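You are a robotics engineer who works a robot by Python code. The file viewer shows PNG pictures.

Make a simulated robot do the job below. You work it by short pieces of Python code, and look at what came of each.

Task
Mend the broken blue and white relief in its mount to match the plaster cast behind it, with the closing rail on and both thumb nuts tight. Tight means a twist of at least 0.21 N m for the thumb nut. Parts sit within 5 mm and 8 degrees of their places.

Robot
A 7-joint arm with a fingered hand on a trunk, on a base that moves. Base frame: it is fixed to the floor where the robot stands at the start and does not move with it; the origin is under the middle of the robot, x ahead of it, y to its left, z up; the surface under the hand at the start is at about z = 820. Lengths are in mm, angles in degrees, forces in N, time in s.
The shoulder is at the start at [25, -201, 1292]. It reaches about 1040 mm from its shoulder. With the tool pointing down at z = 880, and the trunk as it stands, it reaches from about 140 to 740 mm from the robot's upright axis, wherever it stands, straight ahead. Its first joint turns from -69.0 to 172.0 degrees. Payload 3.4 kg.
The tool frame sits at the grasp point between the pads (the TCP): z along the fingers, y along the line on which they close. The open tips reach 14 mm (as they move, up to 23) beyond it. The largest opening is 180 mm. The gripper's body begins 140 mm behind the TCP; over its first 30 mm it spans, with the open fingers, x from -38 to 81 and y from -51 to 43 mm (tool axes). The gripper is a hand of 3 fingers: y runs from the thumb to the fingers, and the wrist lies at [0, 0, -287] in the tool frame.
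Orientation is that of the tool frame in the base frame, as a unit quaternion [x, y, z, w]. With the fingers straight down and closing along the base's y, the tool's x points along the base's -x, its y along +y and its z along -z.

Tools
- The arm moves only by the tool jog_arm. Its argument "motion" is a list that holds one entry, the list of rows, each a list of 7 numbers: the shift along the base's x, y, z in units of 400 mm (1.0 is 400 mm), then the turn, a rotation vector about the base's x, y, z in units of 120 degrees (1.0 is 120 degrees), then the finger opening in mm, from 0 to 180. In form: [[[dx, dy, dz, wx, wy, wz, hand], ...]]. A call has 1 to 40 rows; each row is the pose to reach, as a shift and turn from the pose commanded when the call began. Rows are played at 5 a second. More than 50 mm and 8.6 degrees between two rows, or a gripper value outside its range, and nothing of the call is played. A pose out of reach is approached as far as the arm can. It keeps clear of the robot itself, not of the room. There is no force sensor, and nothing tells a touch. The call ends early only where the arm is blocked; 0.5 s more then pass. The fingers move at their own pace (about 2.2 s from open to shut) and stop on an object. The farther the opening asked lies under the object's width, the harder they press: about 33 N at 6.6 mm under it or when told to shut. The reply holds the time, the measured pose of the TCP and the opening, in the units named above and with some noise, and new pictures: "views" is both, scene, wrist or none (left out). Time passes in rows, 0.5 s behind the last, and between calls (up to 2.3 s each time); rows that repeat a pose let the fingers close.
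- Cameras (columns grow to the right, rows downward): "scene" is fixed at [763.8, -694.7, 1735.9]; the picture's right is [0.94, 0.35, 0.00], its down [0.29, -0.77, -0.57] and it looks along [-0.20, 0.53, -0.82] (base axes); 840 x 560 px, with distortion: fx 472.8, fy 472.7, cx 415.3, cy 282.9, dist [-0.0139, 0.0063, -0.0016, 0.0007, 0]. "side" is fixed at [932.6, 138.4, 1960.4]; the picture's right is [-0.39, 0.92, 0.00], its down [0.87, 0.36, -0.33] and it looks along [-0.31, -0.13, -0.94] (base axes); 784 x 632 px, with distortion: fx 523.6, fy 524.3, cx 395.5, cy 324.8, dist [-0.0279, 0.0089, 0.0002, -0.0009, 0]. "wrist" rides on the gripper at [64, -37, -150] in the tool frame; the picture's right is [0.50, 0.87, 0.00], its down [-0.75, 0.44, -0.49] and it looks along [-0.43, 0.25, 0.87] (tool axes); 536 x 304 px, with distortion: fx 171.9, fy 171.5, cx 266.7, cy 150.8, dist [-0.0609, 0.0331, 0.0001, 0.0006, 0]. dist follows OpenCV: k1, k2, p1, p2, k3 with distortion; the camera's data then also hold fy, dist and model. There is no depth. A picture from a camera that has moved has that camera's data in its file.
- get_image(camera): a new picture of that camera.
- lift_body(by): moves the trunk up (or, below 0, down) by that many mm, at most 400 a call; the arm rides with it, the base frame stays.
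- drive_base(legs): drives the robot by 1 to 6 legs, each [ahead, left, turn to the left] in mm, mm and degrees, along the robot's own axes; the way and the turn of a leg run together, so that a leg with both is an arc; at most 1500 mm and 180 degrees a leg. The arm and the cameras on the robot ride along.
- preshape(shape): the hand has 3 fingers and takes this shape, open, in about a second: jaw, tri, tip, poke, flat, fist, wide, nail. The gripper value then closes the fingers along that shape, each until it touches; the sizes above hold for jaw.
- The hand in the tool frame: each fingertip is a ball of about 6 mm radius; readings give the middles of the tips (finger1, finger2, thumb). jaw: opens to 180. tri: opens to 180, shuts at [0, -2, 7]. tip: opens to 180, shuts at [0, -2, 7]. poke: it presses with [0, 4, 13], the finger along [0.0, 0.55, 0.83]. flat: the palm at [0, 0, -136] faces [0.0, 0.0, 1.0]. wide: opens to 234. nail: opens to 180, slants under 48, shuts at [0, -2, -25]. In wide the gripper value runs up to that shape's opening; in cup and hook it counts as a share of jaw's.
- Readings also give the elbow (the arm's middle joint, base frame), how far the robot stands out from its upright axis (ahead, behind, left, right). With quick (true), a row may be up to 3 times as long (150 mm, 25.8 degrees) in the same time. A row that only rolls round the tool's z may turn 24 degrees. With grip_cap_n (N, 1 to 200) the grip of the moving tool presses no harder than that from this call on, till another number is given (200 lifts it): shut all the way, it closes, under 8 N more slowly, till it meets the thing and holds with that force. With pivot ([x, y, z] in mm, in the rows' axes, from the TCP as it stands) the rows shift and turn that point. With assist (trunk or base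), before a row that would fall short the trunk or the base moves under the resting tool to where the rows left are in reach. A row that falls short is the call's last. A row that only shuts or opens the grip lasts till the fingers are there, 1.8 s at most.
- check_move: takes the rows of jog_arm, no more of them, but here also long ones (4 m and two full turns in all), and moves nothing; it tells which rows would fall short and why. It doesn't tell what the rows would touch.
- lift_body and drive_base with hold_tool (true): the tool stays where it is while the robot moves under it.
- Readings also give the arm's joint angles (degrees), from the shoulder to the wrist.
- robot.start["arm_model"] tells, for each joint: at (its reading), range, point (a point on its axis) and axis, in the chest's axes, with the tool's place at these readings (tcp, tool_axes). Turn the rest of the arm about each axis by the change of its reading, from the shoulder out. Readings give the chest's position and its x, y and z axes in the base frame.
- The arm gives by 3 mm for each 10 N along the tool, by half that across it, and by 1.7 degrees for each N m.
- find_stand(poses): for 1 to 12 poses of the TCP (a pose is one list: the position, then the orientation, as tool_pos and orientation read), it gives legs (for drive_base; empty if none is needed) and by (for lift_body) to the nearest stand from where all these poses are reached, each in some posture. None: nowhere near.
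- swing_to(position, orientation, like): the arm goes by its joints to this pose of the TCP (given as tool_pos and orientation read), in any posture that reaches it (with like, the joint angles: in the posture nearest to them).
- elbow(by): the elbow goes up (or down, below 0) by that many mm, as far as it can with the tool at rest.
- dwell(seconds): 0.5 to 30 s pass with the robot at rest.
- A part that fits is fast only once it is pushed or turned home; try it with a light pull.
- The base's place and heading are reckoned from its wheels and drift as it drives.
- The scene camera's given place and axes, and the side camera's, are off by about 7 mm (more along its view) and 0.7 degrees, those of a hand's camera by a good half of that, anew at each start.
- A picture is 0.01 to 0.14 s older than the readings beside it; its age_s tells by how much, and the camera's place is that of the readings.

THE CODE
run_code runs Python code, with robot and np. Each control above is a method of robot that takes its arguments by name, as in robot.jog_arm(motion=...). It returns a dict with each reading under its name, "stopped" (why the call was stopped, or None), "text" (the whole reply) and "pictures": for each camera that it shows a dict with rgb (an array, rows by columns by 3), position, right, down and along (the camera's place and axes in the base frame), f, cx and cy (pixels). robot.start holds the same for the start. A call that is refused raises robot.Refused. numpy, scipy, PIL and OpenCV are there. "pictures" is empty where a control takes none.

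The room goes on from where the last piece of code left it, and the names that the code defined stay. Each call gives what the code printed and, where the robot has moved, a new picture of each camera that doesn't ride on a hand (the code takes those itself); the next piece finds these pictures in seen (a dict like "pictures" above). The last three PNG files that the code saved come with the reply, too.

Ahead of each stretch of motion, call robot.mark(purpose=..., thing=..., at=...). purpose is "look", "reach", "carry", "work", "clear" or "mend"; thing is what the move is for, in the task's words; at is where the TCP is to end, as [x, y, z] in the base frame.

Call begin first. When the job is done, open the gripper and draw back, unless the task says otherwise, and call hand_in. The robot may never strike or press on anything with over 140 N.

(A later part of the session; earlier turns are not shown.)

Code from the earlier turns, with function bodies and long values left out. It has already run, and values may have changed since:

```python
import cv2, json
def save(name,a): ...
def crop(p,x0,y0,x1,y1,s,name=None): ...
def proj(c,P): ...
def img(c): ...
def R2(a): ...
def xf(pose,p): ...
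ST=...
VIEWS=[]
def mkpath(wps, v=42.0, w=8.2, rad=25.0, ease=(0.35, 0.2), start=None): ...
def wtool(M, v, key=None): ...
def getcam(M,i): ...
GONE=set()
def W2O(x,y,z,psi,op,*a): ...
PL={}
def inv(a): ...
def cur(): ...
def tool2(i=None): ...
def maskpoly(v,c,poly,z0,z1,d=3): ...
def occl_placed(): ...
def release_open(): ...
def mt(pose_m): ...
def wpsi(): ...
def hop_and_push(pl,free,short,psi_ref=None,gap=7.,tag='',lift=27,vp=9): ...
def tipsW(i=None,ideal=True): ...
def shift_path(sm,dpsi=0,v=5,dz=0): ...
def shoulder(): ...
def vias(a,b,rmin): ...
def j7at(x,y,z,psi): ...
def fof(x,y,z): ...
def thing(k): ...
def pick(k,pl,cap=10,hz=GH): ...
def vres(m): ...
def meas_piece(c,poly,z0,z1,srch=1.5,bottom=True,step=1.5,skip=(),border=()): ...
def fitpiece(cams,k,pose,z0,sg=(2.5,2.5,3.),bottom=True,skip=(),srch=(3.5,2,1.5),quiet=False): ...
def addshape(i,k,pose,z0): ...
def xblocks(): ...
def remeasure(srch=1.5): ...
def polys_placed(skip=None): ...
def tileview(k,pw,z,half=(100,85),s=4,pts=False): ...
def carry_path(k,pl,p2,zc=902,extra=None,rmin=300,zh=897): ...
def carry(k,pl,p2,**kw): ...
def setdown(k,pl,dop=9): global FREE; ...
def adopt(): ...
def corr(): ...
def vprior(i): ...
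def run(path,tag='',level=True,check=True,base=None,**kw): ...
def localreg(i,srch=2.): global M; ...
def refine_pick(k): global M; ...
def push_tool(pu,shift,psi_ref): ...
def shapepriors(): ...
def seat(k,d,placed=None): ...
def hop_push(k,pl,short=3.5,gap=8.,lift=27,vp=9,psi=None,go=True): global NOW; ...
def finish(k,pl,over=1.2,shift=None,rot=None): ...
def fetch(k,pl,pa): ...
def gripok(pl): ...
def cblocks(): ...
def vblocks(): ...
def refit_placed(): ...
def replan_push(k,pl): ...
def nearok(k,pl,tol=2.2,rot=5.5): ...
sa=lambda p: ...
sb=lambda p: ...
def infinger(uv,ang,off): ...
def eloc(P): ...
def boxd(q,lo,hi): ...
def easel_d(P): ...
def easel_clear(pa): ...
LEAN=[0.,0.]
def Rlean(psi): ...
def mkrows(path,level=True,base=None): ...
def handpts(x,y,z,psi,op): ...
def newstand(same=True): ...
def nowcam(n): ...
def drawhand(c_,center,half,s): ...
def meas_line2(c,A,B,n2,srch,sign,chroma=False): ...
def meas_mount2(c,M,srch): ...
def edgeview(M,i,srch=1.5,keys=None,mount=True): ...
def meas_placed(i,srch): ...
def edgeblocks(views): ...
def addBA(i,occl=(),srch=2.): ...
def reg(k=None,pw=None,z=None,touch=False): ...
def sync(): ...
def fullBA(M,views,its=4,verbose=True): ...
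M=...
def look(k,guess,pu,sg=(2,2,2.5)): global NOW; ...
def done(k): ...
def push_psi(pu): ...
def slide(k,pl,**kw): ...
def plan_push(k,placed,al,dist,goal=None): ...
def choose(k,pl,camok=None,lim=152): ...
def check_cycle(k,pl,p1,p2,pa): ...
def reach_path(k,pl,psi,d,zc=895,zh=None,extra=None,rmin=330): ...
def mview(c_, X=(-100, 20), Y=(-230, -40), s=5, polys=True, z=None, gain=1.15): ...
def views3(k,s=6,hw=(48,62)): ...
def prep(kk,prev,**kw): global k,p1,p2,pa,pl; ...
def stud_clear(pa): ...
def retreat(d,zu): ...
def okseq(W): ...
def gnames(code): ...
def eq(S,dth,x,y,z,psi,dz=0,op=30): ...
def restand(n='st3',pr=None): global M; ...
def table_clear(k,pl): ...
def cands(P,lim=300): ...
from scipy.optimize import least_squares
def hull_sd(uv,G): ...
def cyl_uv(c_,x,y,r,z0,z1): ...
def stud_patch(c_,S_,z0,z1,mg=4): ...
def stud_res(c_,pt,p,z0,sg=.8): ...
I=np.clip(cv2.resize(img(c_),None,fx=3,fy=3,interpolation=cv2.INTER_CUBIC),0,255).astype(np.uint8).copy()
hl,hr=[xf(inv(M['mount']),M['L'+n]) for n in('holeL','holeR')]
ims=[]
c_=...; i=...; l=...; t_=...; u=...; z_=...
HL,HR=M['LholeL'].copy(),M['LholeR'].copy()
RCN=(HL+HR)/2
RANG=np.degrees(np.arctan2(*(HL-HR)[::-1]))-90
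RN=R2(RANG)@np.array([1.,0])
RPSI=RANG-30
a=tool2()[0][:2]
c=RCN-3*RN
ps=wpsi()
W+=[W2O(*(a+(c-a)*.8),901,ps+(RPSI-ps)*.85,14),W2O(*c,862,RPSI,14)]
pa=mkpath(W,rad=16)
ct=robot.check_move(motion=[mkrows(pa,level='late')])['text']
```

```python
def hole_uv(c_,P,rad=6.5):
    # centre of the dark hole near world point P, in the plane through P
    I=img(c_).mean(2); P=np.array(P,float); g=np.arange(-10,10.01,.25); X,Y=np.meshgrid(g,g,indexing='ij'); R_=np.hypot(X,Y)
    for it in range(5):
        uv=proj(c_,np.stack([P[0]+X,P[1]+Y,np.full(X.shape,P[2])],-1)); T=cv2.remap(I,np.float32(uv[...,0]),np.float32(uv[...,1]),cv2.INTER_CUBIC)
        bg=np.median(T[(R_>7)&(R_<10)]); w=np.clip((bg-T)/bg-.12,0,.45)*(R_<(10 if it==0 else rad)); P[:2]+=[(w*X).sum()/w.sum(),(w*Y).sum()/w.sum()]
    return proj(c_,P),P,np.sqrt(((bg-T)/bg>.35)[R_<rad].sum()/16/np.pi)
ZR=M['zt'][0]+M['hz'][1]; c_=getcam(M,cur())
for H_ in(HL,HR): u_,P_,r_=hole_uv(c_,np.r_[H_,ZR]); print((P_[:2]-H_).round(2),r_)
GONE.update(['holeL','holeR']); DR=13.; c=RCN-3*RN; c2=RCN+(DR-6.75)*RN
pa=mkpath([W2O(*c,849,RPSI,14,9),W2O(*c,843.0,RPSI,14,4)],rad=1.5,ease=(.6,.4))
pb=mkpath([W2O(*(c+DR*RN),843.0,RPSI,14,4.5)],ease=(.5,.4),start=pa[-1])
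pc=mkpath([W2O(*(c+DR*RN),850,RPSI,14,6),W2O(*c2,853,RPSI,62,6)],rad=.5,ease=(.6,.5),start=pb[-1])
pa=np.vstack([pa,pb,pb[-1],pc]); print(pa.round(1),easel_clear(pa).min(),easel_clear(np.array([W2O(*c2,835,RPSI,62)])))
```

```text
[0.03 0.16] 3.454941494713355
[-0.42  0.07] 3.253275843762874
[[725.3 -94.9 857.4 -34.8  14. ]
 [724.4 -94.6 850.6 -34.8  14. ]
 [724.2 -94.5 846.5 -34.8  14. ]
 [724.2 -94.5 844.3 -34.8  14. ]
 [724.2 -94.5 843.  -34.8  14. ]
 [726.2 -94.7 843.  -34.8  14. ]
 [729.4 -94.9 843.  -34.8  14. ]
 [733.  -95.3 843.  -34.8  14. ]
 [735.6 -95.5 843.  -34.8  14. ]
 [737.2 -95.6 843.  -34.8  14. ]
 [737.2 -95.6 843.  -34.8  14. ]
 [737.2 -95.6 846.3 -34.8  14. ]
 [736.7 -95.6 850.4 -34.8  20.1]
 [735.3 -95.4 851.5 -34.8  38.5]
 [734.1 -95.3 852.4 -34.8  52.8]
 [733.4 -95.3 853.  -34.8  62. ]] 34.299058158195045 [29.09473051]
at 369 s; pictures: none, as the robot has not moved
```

```python
robot.mark(purpose='work',thing='draw the closing rail clear of the mount',at=[float(x) for x in pa[-1][:3]])
run(pa,'rail drawn'); reg(); restand(); c_=getcam(M,cur()); save('a.png',cv2.resize(img(c_),None,fx=3,fy=3,interpolation=cv2.INTER_CUBIC))
Hn=[hole_uv(c_,np.r_[H_+DR*RN,ZR])[1][:2] for H_ in(HL,HR)]; print([(h_-H_).round(2) for h_,H_ in zip(Hn,(HL,HR))],np.linalg.norm(Hn[0]-Hn[1]),tool2())
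```

```text
[124 rail drawn] t=372.6 rows 16 [733.  -93.7 853.2] psi -34.7 err [-0.5  1.6  0.2] 0.1 tilt [ 0.2 -0. ] w 62.5 q [65, 72, -106, 100, 72, -53, 5]  
   reg (4, (0, 166), 197) [ 0.93 -0.8  -0.32  0.02  0.06 -0.13]
   stand 51 [-1.54 -3.75  0.14] [0.11 0.11 0.02]
code156:6: RuntimeWarning: invalid value encountered in scalar divide
  bg=np.median(T[(R_>7)&(R_<10)]); w=np.clip((bg-T)/bg-.12,0,.45)*(R_<(10 if it==0 else rad)); P[:2]+=[(w*X).sum()/w.sum(),(w*Y).sum()/w.sum()]
code156:6: RuntimeWarning: invalid value encountered in divide
  bg=np.median(T[(R_>7)&(R_<10)]); w=np.clip((bg-T)/bg-.12,0,.45)*(R_<(10 if it==0 else rad)); P[:2]+=[(w*X).sum()/w.sum(),(w*Y).sum()/w.sum()]
code156:7: RuntimeWarning: invalid value encountered in divide
  return proj(c_,P),P,np.sqrt(((bg-T)/bg>.35)[R_<rad].sum()/16/np.pi)
[array([nan, nan]), array([6.37, 9.3 ])] nan (array([732.58093187, -97.83931479, -34.73728802]), np.float64(852.8764994131374))
at 373 s; pictures: scene, side, a.png
```

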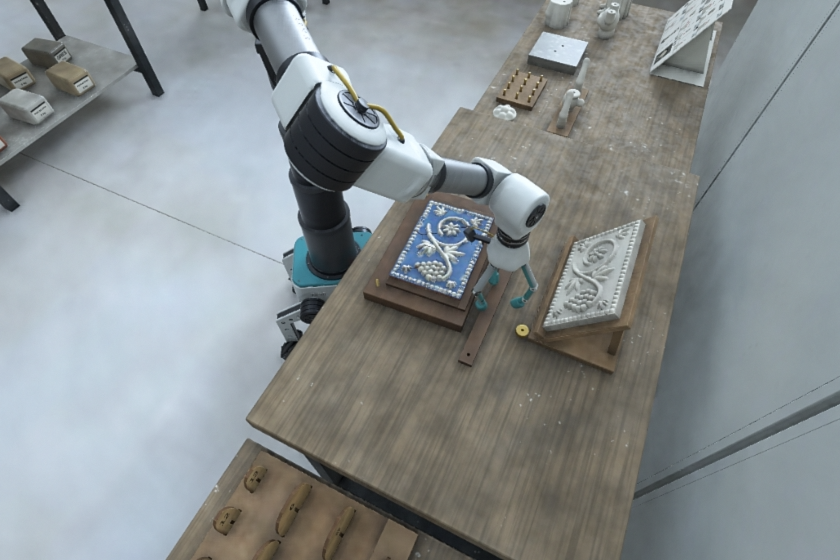

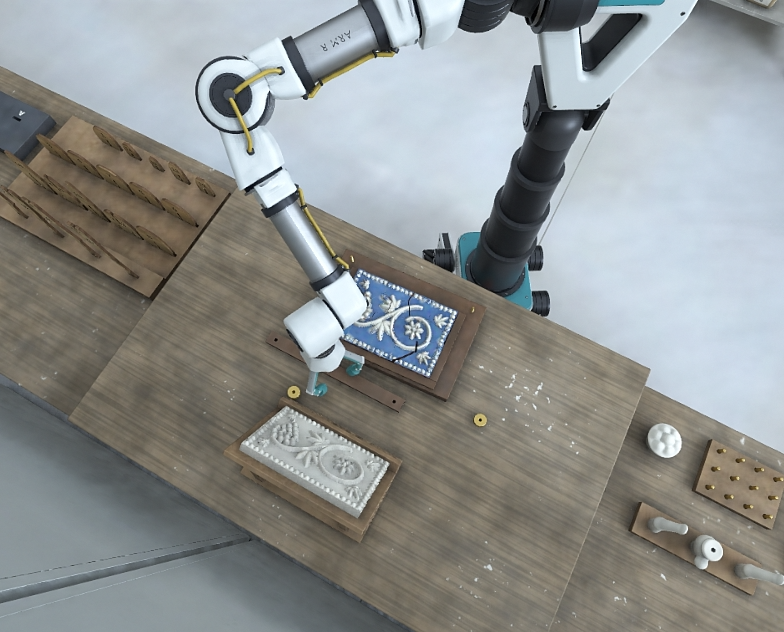

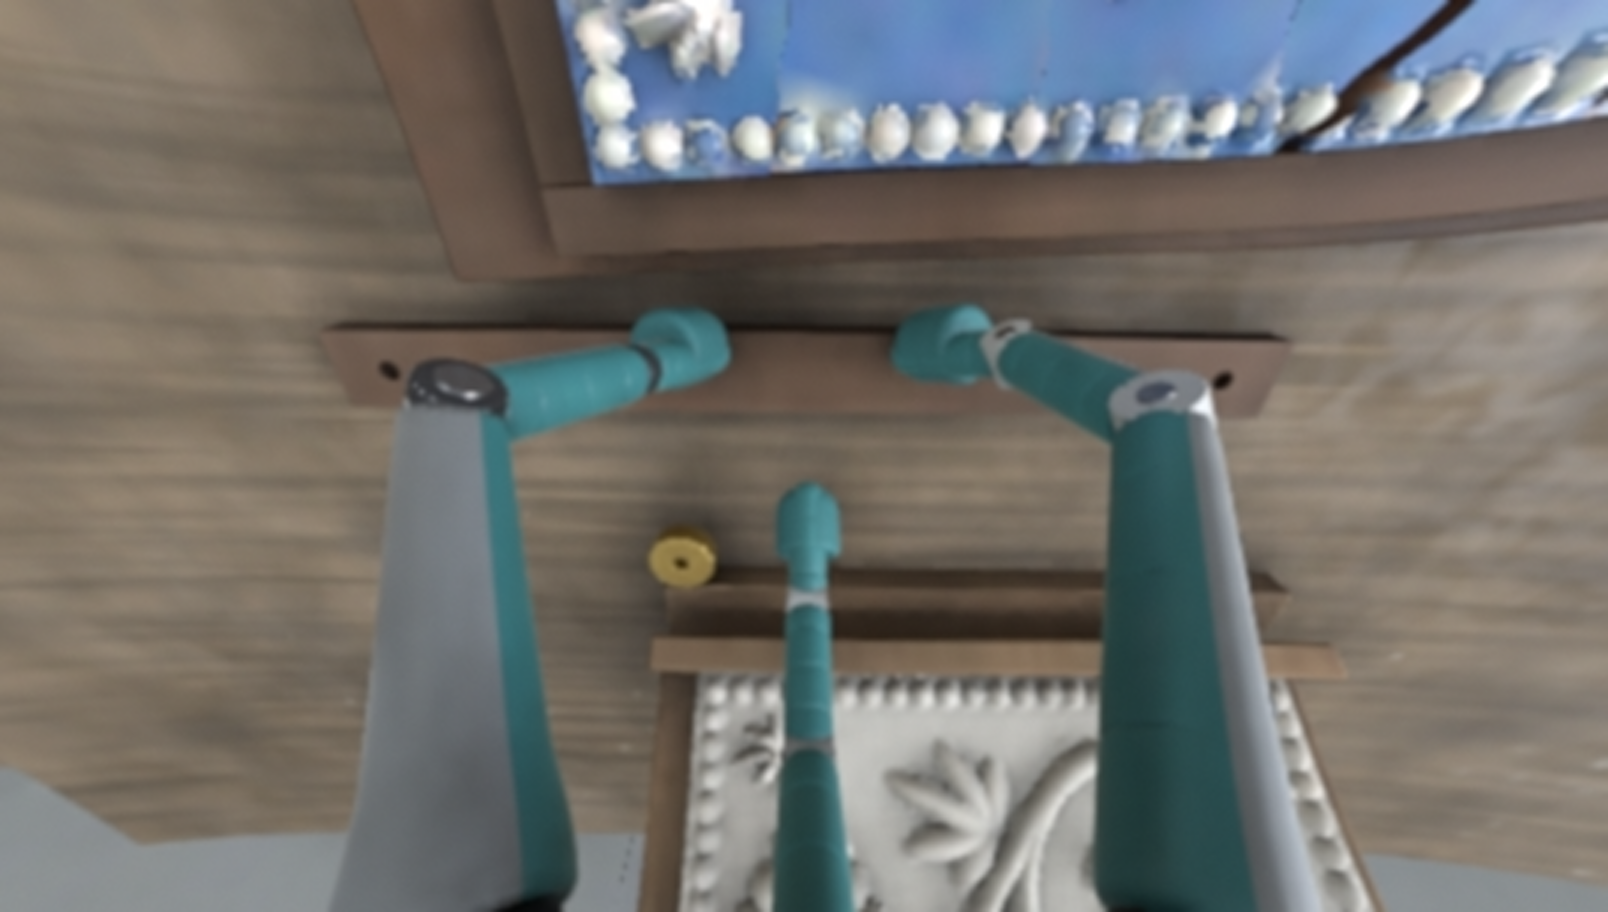

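```python
for cam in(getcam(M,cur()),nowcam('side'),nowcam('scene')):
    print([(hole_uv(cam,np.r_[H_,ZR],5.5)[1][:2]-H_).round(2) for H_ in(HL,HR)])
P_=lambda u,z,op,v: W2O(*(RCN+u*RN),z,RPSI,op,v)
pa=mkpath([P_(-1.,847.,62,6),P_(2.5,841.6,62,4),P_(7.5,841.,62,3.5)],rad=1.,ease=(.6,.4)); print(pa.round(1),easel_clear(pa).min())
run(pa,'rail nudged'); reg(); restand(); c_=getcam(M,cur()); save('a.png',cv2.resize(img(c_),None,fx=3,fy=3,interpolation=cv2.INTER_CUBIC))
for cam in(c_,nowcam('side')):
    print([(hole_uv(cam,np.r_[H_+8*RN,ZR],5.5)[1][:2]-H_).round(2) for H_ in(HL,HR)])
print((tool2()[0][:2]-RCN)@RN,tool2())
```

```text
[array([0.08, 0.25]), array([-0.48,  0.06])]
[array([ 0.06, -0.48]), array([-0.2 , -0.33])]
[array([-5.14, 11.88]), array([-0.14, -0.12])]
[[731.5 -94.5 851.1 -34.9  62. ]
 [727.9 -94.6 848.3 -34.9  62. ]
 [727.4 -94.8 845.2 -34.8  62. ]
 [729.1 -94.9 842.4 -34.8  62. ]
 [731.6 -95.1 841.4 -34.8  62. ]
 [733.5 -95.3 841.1 -34.8  62. ]
 [734.7 -95.4 841.  -34.8  62. ]] 29.650118400586805
[125 rail nudged] t=374.6 rows 7 [733.6 -95.7 841.8] psi -34.8 err [-1.  -0.3  0.8] 0.03 tilt [ 0.2 -0. ] w 62.8 q [64, 71, -106, 99, 72, -52, 5]  
   reg (2, (0, 174), 231) [ 0.89  0.01 -1.09 -0.06  0.07 -0.06]
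   stand 52 [-1.54 -3.76  0.14] [0.11 0.11 0.02]
[array([12.19, -1.66]), array([ 6.83, -1.13])]
[array([12.38, -1.74]), array([ 7.  , -1.14])]
7.370786592184557 (array([733.19276507, -99.06508291, -34.73814603]), np.float64(840.7386382335868))
at 375 s; pictures: scene, side, a.png
```

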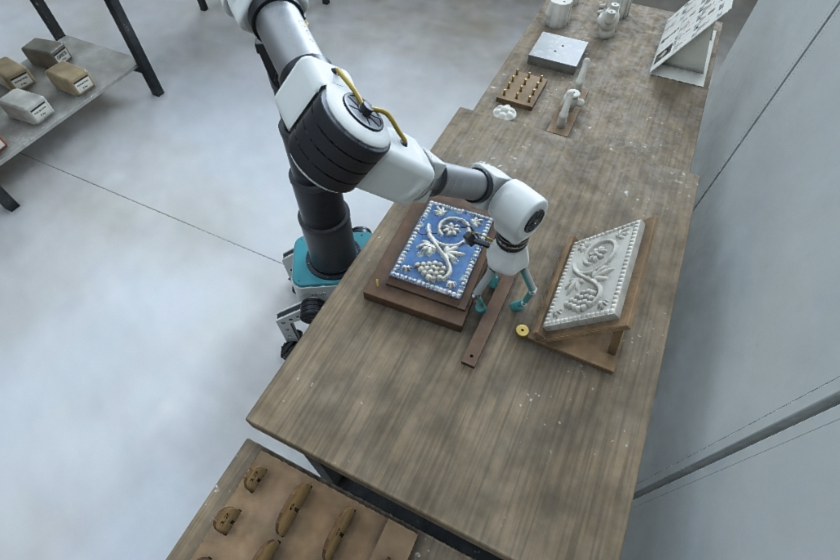

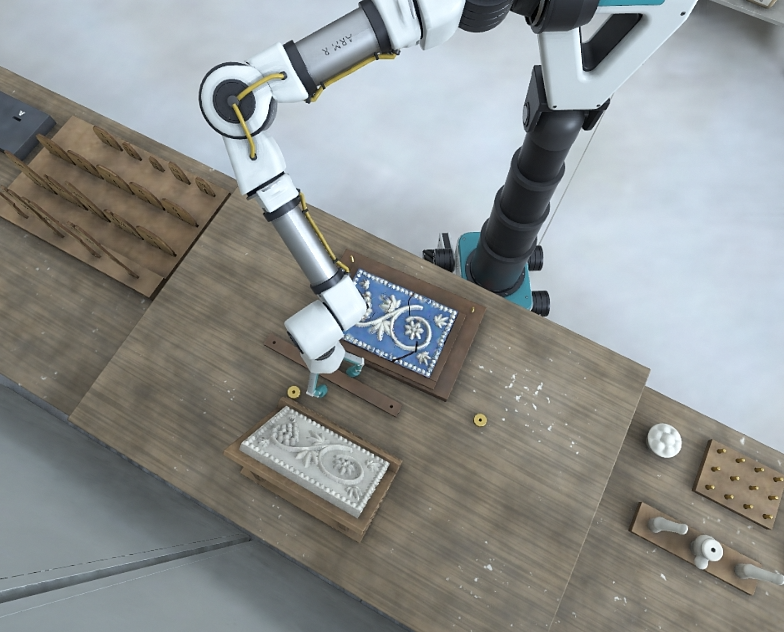

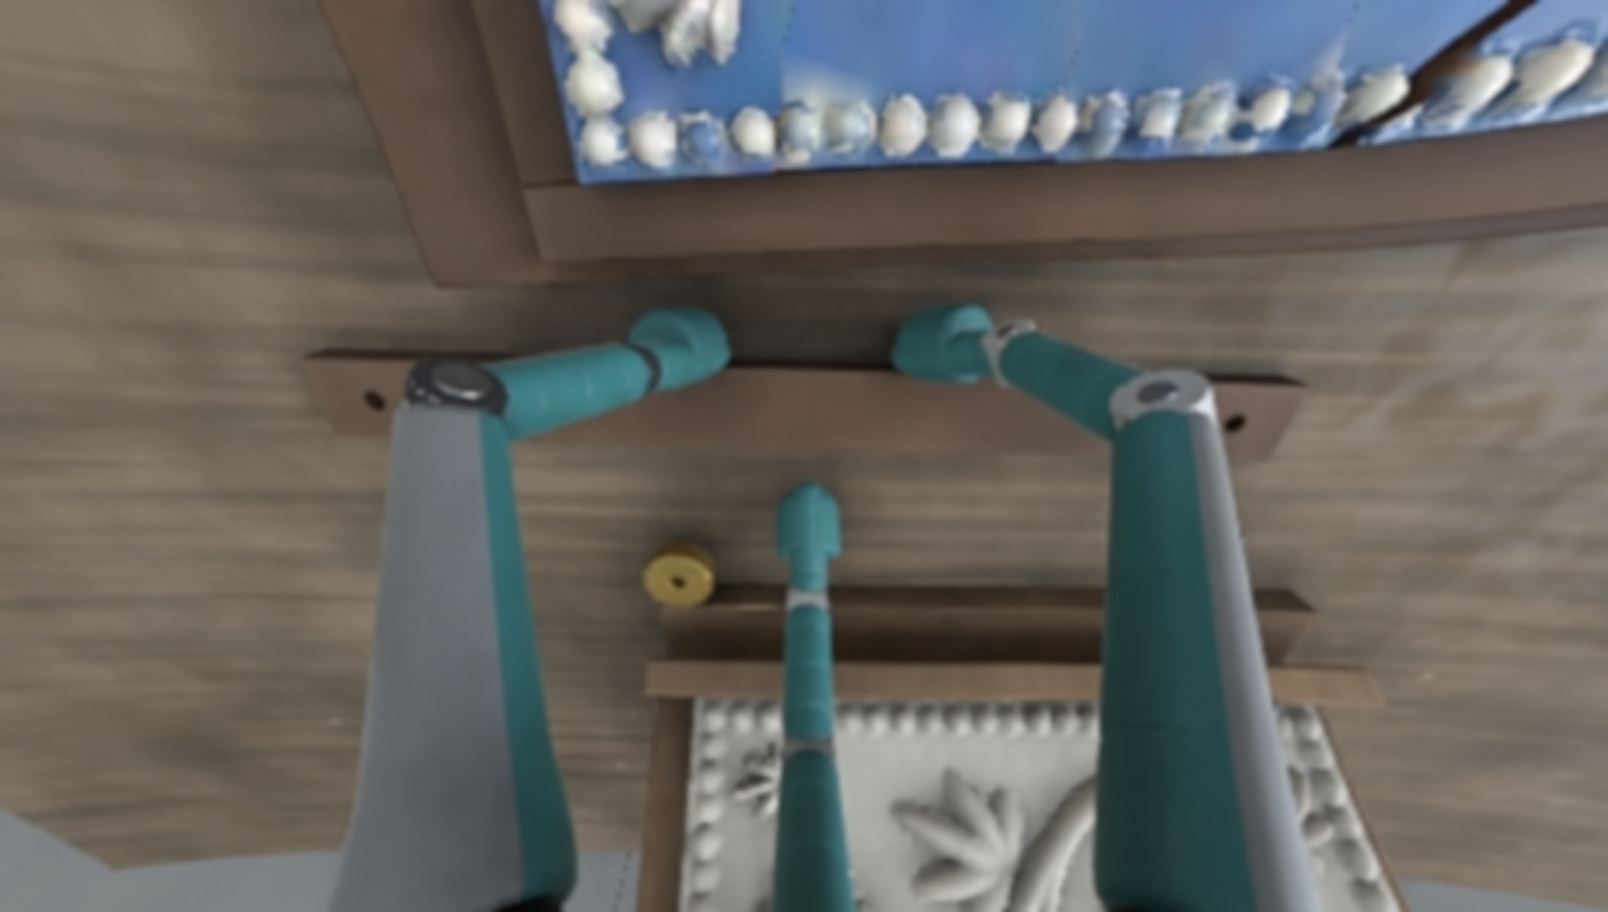

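```python
robot.mark(purpose='reach',thing='closing rail',at=[float(x) for x in P_(6,835.2,0,0)[:3]])
pa=mkpath([P_(6.,839.5,62,3),P_(6.,835.3,62,3)],rad=.5,ease=(.7,.5)); pa=np.vstack([pa,pa[-1],np.r_[pa[-1][:4],20]]); print(pa.round(1))
run(pa,'rail gripped',grip_cap_n=14); reg(); restand(); c_=getcam(M,cur()); save('a.png',cv2.resize(img(c_),None,fx=3,fy=3,interpolation=cv2.INTER_CUBIC))
t_,z_=tool2(); g0=[t_[:2]+R2(t_[2]+30)@[6.75,s] for s in(152.5,-152.5)]
for cam in(c_,nowcam('side')):
    hs=[hole_uv(cam,np.r_[g_,ZR],5.5) for g_ in g0]; print([(h_[1][:2]-g_).round(2) for h_,g_ in zip(hs,g0)],[h_[0].round(2) for h_ in hs],np.linalg.norm(hs[0][1]-hs[1][1]))
print(ST['tips'],tool2())
```

```text
[[733.5 -95.4 839.8 -34.9  62. ]
 [733.2 -95.3 837.9 -34.8  62. ]
 [733.2 -95.3 836.3 -34.8  62. ]
 [733.2 -95.3 835.3 -34.8  62. ]
 [733.2 -95.3 835.3 -34.8  62. ]
 [733.2 -95.3 835.3 -34.8  20. ]]
[126 rail gripped] t=377.1 rows 6 [732.1 -95.3 835.4] psi -34.9 err [-1.1 -0.   0.1] -0.02 tilt [ 0.3 -0.1] w 31.6 q [63, 71, -106, 98, 71, -51, 5]  
   reg (2, (0, 177), 240) [ 0.95  0.15  0.04 -0.04  0.12  0.  ]
   stand 53 [-1.53 -3.75  0.14] [0.1  0.1  0.02]
[array([nan, nan]), array([9.94, 2.34])] [array([nan, nan]), array([130.05, 149.62])] nan
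[array([-4.8 , -6.54]), array([ 8.62, 12.68])] [array([389.44, 403.26]), array([275.82, 349.64])] 284.9865164410712
[[ 11.7  -1.4   3.2]
 [-22.7  17.3   7.2]
 [  0.2 -14.1   3.9]] (array([731.74091563, -98.51566869, -34.72657766]), np.float64(835.406342253354))
at 377 s; pictures: scene, side, a.png
```

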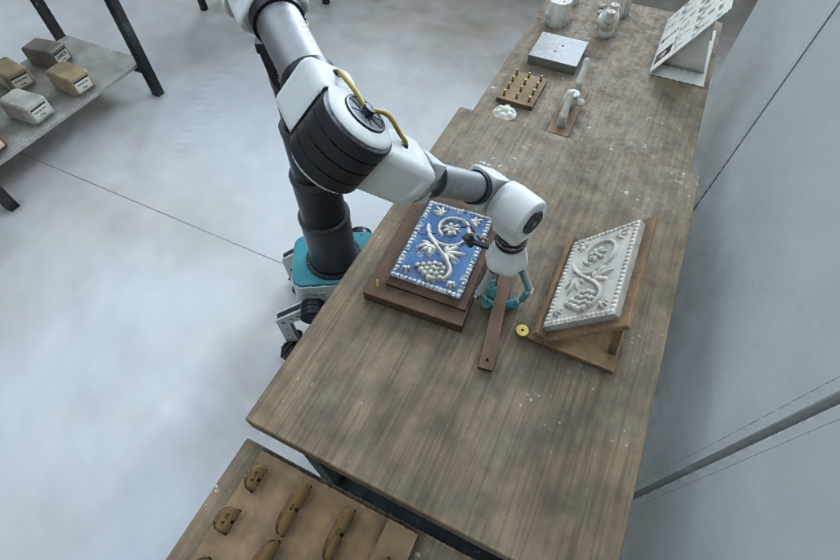

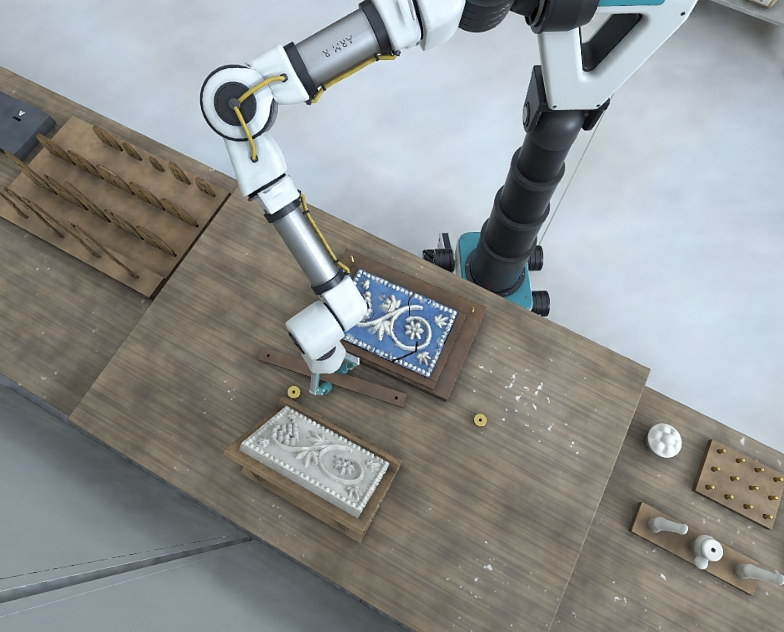

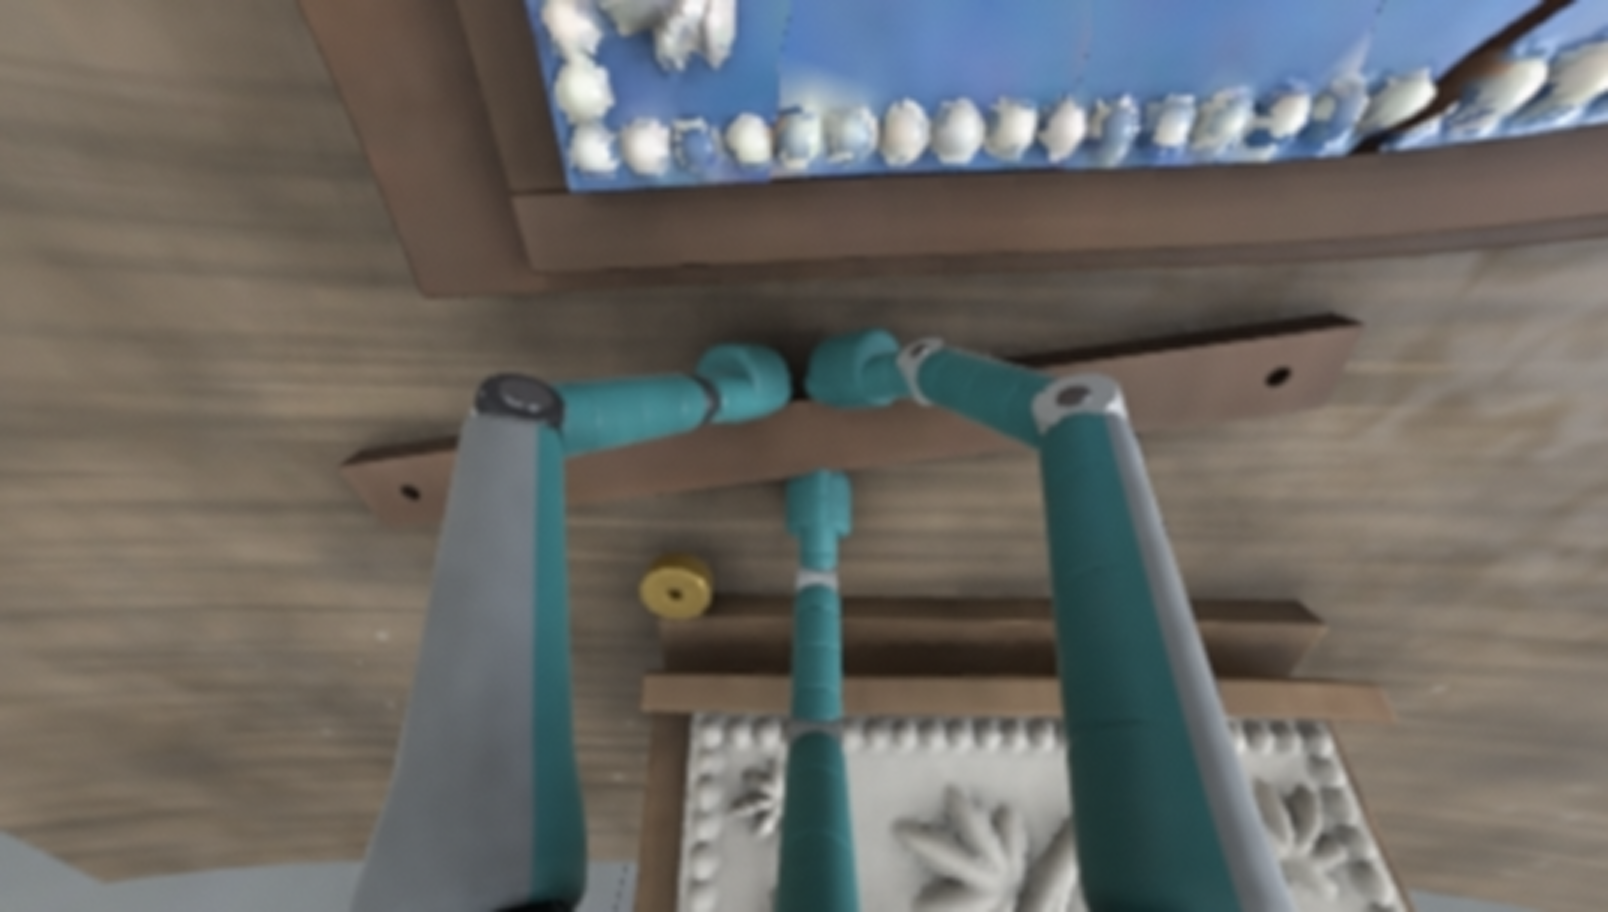

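```python
def dark_uv(c_,uv0,rad):
    I=img(c_).mean(2); uv=np.array(uv0,float); g=np.arange(-2*rad,2*rad+.01,.125); X,Y=np.meshgrid(g,g); R_=np.hypot(X,Y)
    for it in range(6):
        T=cv2.remap(I,np.float32(uv[0]+X),np.float32(uv[1]+Y),cv2.INTER_CUBIC); bg=np.median(T[(R_>rad)&(R_<1.4*rad)]); w=np.clip((bg-T)/bg-.12,0,.45)*(R_<rad); uv+=[(w*X).sum()/w.sum(),(w*Y).sum()/w.sum()]
    return uv
cw_=getcam(M,cur()); cd_=nowcam('side'); cs_=nowcam('scene')
def tri2(obs,P0): 
    r_=least_squares(lambda P:np.concatenate([proj(c,P)-u for c,u in obs]),P0); return r_.x,r_.fun.round(2)
oL=[(cw_,dark_uv(cw_,(426,125),6)),(cd_,dark_uv(cd_,(396,397),3))]
oR=[(cw_,dark_uv(cw_,(136.5,164),5)),(cd_,dark_uv(cd_,(266,356),3)),(cs_,dark_uv(cs_,(487,360),3))]
print(tri2(oL,[730,50,835]),tri2(oR,[750,-250,835]),ZR); print(ST['r']['text'])
save('a.png',np.hstack([crop(cd_,250,320,420,420,5),crop(cs_,460,270,560,380,5)[:500]]))
```

```text
(array([728.80493736,  54.50878585, 832.76475146]), array([-0.03,  0.05,  0.12, -0.08])) (array([ 753.47817992, -248.88657386,  832.58323096]), array([-0.03, -0.  ,  0.04,  0.06, -0.01,  0.01])) 831.4136902823182
time_s: 377.1
tool_pos: [732.5, -96.7, 835.7]
orientation: [0.299, 0.954, 0.001, 0.002]
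width: 31.6
shape: jaw
fingertips: [[11.7, -1.4, 3.2], [-22.7, 17.3, 7.2], [0.2, -14.1, 3.9]]
joint angles: [63.4, 71.0, -106.4, 98.3, 71.3, -50.9, 5.1]
elbow: [509.7, -276.8, 1356.5]
joints allow a turn about the tool's z of: [170.0, -170.0]
trunk travel left (down, up): [-537.0, 5.0]
robot x, y, heading: [134.5, 166.0, 24.7]
stands out: [503.0, 283.0, 262.0, 636.0]
chest position: [139.7, 156.0, 1434.0]
chest axes: [[0.9074, 0.4203, -0.0012], [-0.4203, 0.9074, 0.006], [0.0037, -0.0049, 1.0]]
at 377 s; pictures: a.png
```

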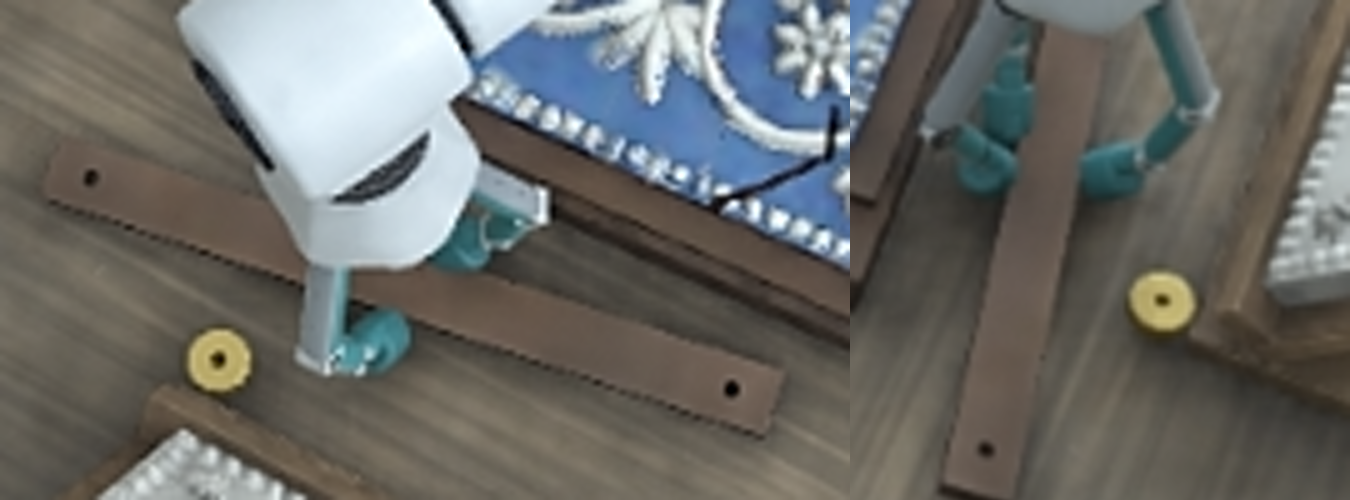

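```python
PLh,PRh=tri2(oL,[730,50,835])[0],tri2(oR,[750,-250,835])[0]
def railpose(a,b): return (a[:2]+b[:2])/2,np.degrees(np.arctan2(*(a[:2]-b[:2])[::-1]))-90
RCN,RANG=railpose(PLh,PRh); RN=R2(RANG)@np.array([1.,0]); RPSI=RANG-30; print(RCN,RANG)
tgt=W2O(*(RCN-7*RN),835.3,RPSI,58,3); st=np.r_[ST['pos'],ST['psi'],58]
pa=np.vstack([st,mkpath([tgt],start=st,w=5.,ease=(.7,.5))]); print(pa.round(1),easel_clear(pa).min())
robot.mark(purpose='mend',thing='grip the closing rail anew',at=[float(x) for x in pa[-1][:3]])
run(pa,'rail let go',grip_cap_n=6); reg(); restand(); c_=getcam(M,cur()); save('a.png',cv2.resize(img(c_),None,fx=3,fy=3,interpolation=cv2.INTER_CUBIC))
for cam in(c_,nowcam('side')):
    hs=[hole_uv(cam,np.r_[g_[:2],ZR],5.5) for g_ in(PLh,PRh)]; print([h_[1].round(2) for h_ in hs],railpose(hs[0][1],hs[1][1]),np.linalg.norm(hs[0][1]-hs[1][1]))
print(ST['tips'],tool2())
```

```text
[741.14155864 -97.188894  ] 4.649275158380618
[[733.  -95.2 835.4 -34.9  58. ]
 [733.9 -94.9 835.4 -31.5  58. ]
 [734.8 -94.6 835.3 -27.9  58. ]
 [735.5 -94.4 835.3 -25.5  58. ]] 29.929389205815255
[127 rail let go] t=378.6 rows 4 [734.1 -95.3 836.4] psi -25.5 err [-1.3 -0.9  1.1] 0.0 tilt [-0.3  0.2] w 58.7 q [67, 71, -110, 98, 74, -50, -5]  
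   reg (5, (0, 162), 207) [ 0.83  0.5  -1.04 -0.07  0.04 -0.05]
   stand 54 [-1.53 -3.76  0.14] [0.1  0.1  0.02]
[array([735.76,  52.93, 831.41]), array([ 750.11, -250.18,  831.41])] (array([742.93707857, -98.62428385]), np.float64(2.710516641414145)) 303.4426096125443
[array([736.24,  53.71, 831.41]), array([ 750.16, -250.33,  831.41])] (array([743.20044142, -98.30861982]), np.float64(2.6212001514268906)) 304.36410964557433
[[ 30.2  16.9   7.3]
 [-32.4  18.3   7.5]
 [ -0.6 -34.9   6.8]] (array([733.6496766 , -98.16704513, -25.39622737]), np.float64(835.3592491800067))
at 379 s; pictures: scene, side, a.png
```

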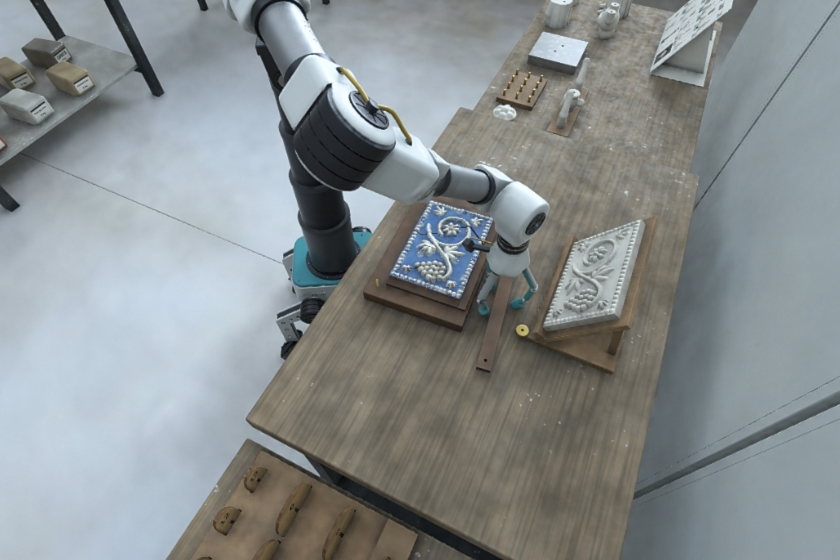

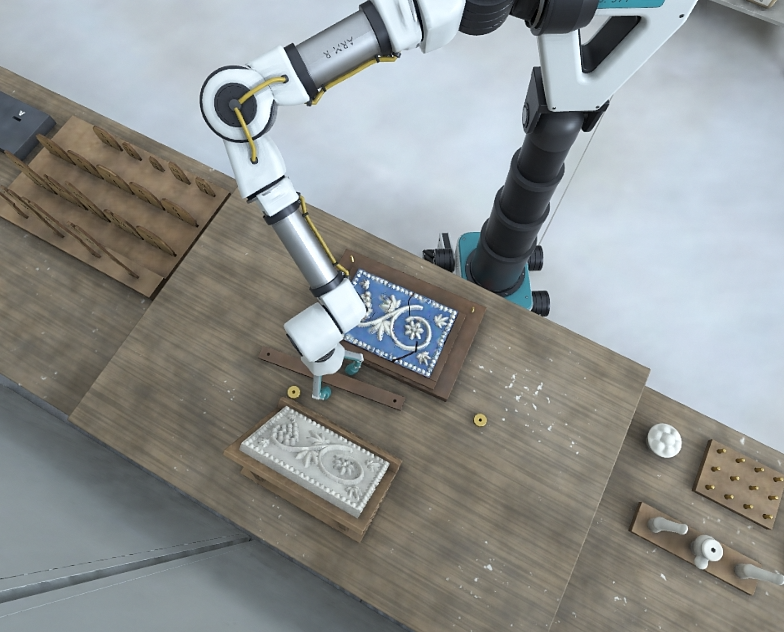

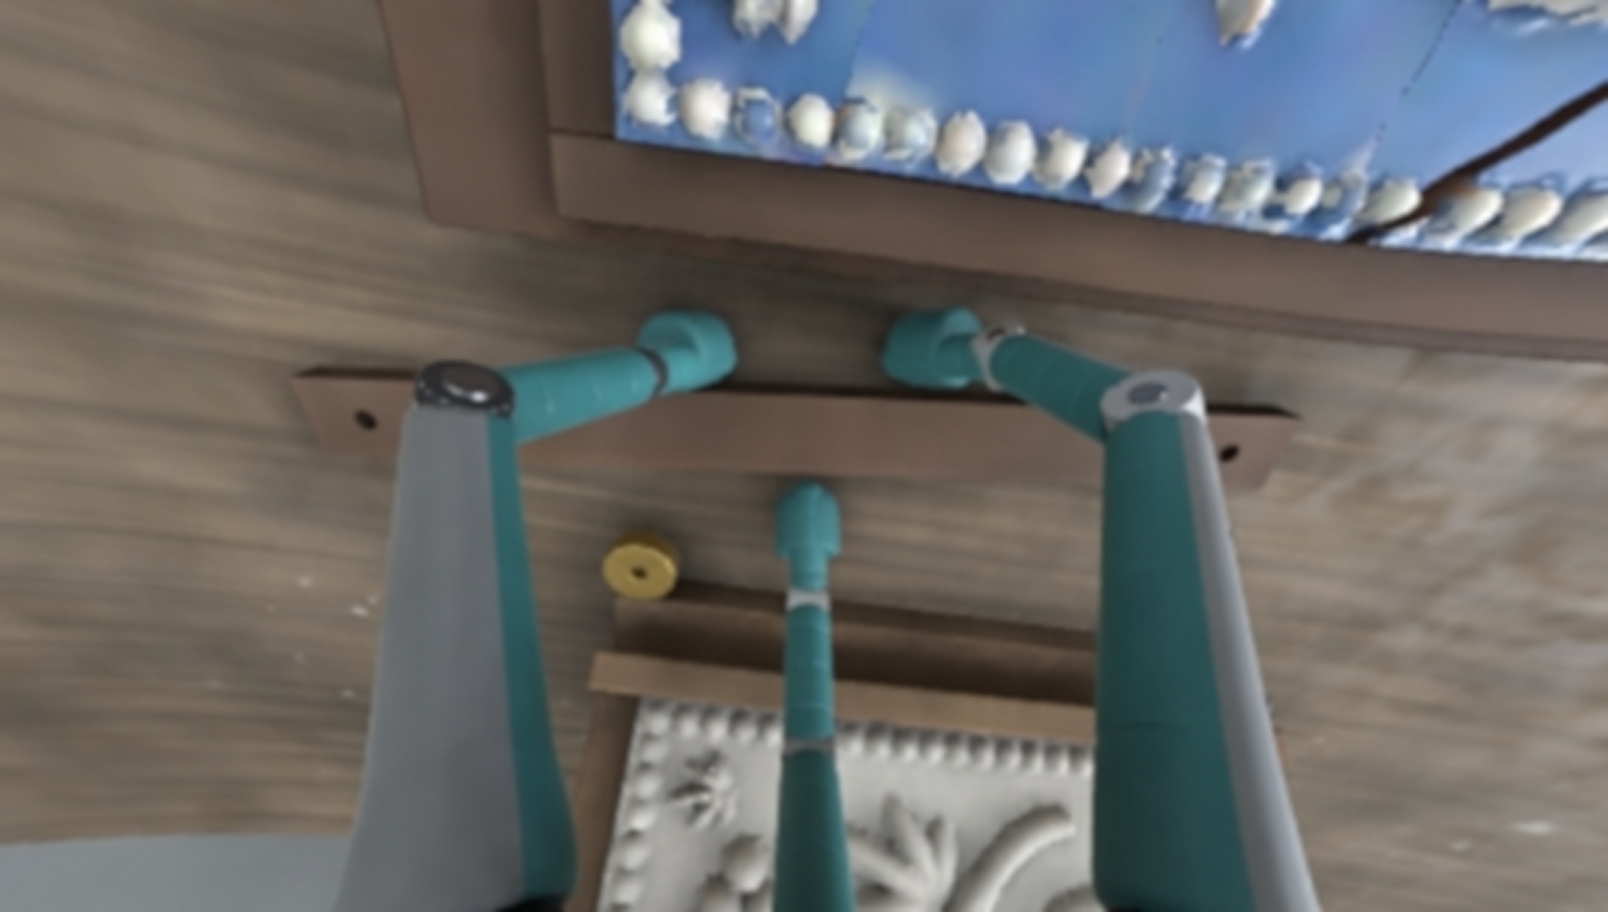

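```python
cs=nowcam('scene'); cd=nowcam('side'); cwr=getcam(M,cur()); 
save('a.png',crop(cwr,0,0,536,304,2.5))
u=proj(cd,[740,-98,831]); print(u)
save('b.png',crop(cd,int(u[0])-150,int(u[1])-150,int(u[0])+200,int(u[1])+100,3.5))
u=proj(cs,[740,-98,831]); print(u)
save('c.png',crop(cs,int(u[0])-150,int(u[1])-130,int(u[0])+130,int(u[1])+100,4))
```

```text
[330.92916212 375.56240773]
[498.96649128 300.3047459 ]
at 379 s; pictures: a.png, b.png, c.png
```

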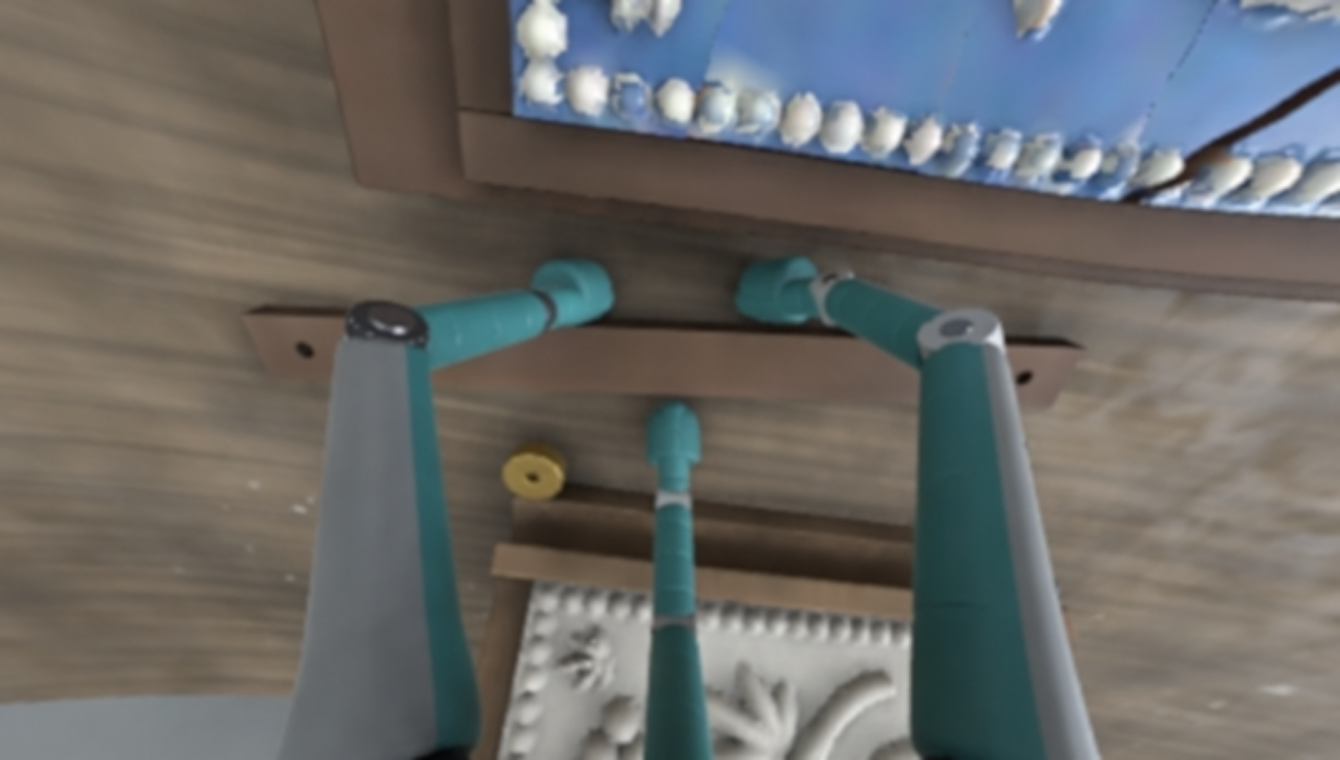

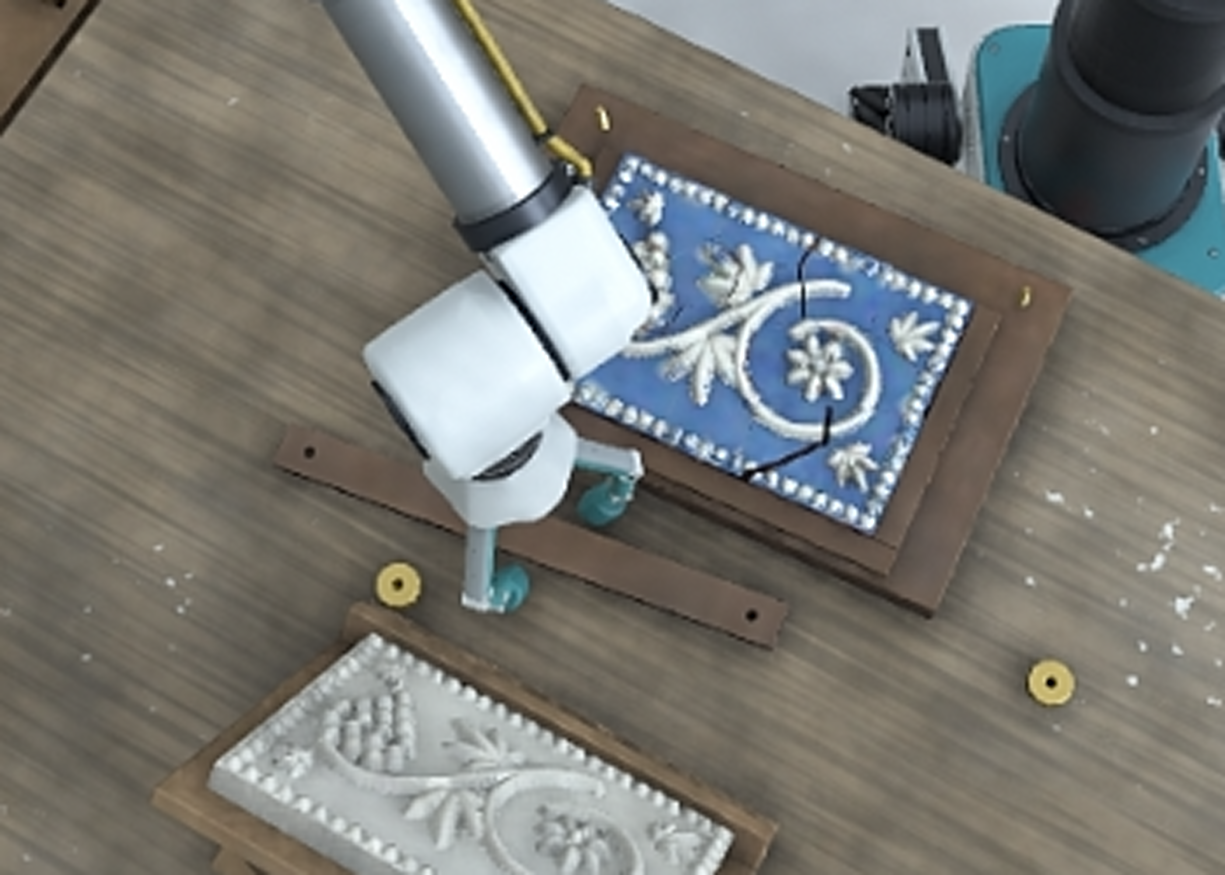

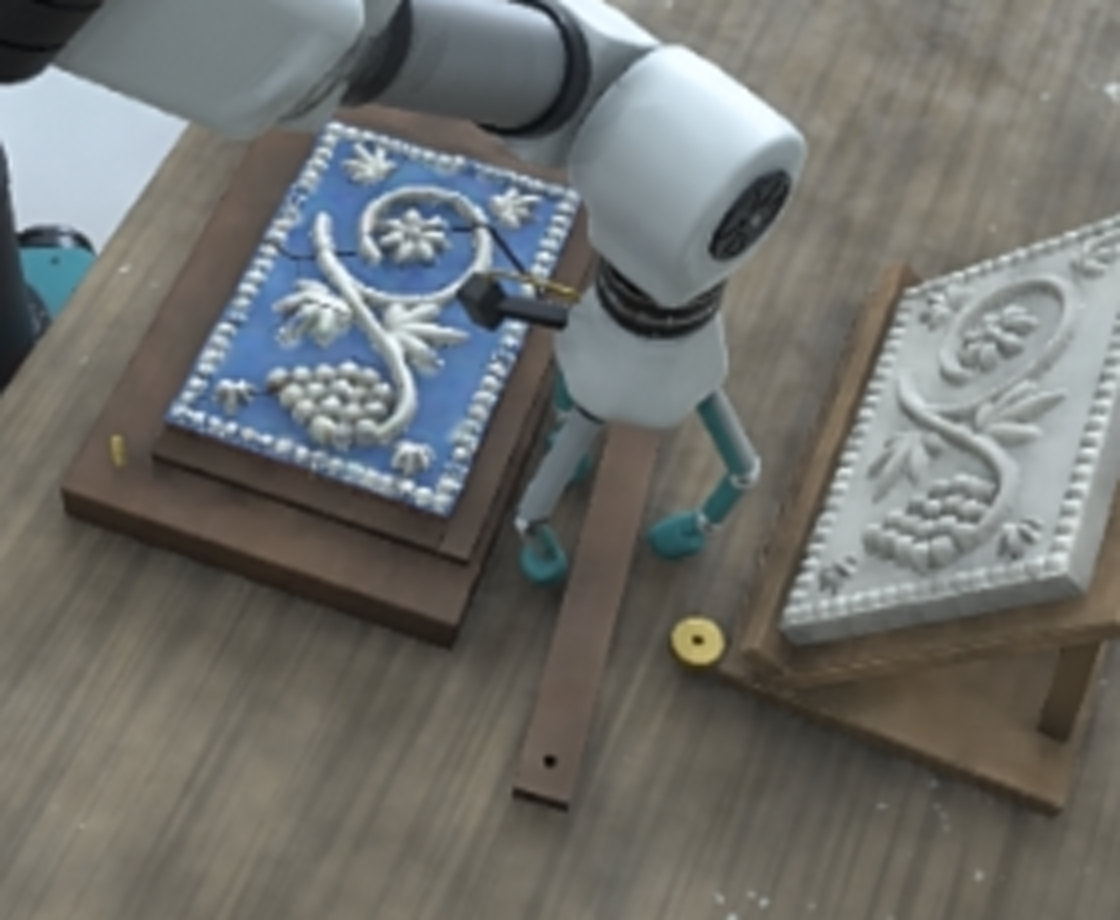

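```python
uL,PL,rL=hole_uv(cwr,[736,53.4,ZR]); uR,PR,rR=hole_uv(cwr,[750.1,-250.3,ZR]); print(uL,PL,rL,uR,PR,rR)
a,b=hole_uv(cd,[736,53.4,ZR]),hole_uv(cd,[750.1,-250.3,ZR]); print(a,b)
print(railpose(PL,PR),railpose(a[1],b[1]),np.linalg.norm(PL-PR),np.linalg.norm(a[1]-b[1]))
print(tool2(),tipsW())
print(robot.start.keys())
print(ST['r']['text'])
```

```text
[409.17700208 150.6715252 ] [735.7621618   52.92719111 831.41369028] 3.426029342114174 [121.59729295 139.71289207] [ 750.11193518 -250.17600535  831.41369028] 3.237951802633666
(array([394.30528759, 400.37838665]), array([736.24689217,  53.71236542, 831.41369028]), np.float64(3.5793816391798146)) (array([267.94103237, 353.79847418]), array([ 750.17153577, -250.32035873,  831.41369028]), np.float64(3.483613699989857))
(array([742.93704849, -98.62440712]), np.float64(2.710522427125781)) (array([743.20921397, -98.30399665]), np.float64(2.622303794686246)) 303.44268603131945 304.3514301843303
(array([733.6496766 , -98.16704513, -25.39622737]), np.float64(835.3592491800067)) [[ 713.56900187  -69.92683257  828.27427228]
 [ 770.71718893  -95.50850691  827.62415356]
 [ 719.17938365 -129.93160021  828.55971518]]
dict_keys(['stopped', 'text', 'time_s', 'tool_pos', 'orientation', 'width', 'shape', 'fingertips', 'joint angles', 'elbow', 'trunk travel left (down, up)', 'robot x, y, heading', 'stands out', 'chest position', 'chest axes', 'pictures', 'arm_model'])
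time_s: 378.6
tool_pos: [734.1, -96.3, 835.7]
orientation: [0.219, 0.976, 0.002, -0.003]
width: 58.7
shape: jaw
fingertips: [[30.2, 16.9, 7.3], [-32.4, 18.3, 7.5], [-0.6, -34.9, 6.8]]
joint angles: [67.3, 70.7, -110.3, 98.0, 73.7, -50.4, -5.2]
elbow: [510.3, -273.1, 1361.1]
joints allow a turn about the tool's z of: [180.0, -160.0]
trunk travel left (down, up): [-537.0, 5.0]
robot x, y, heading: [134.5, 166.0, 24.7]
stands out: [513.0, 283.0, 262.0, 636.0]
chest position: [140.3, 156.2, 1430.8]
chest axes: [[0.9074, 0.4203, -0.0014], [-0.4203, 0.9074, 0.0059], [0.0038, -0.0048, 1.0]]
at 379 s; pictures: none, as the robot has not moved
```

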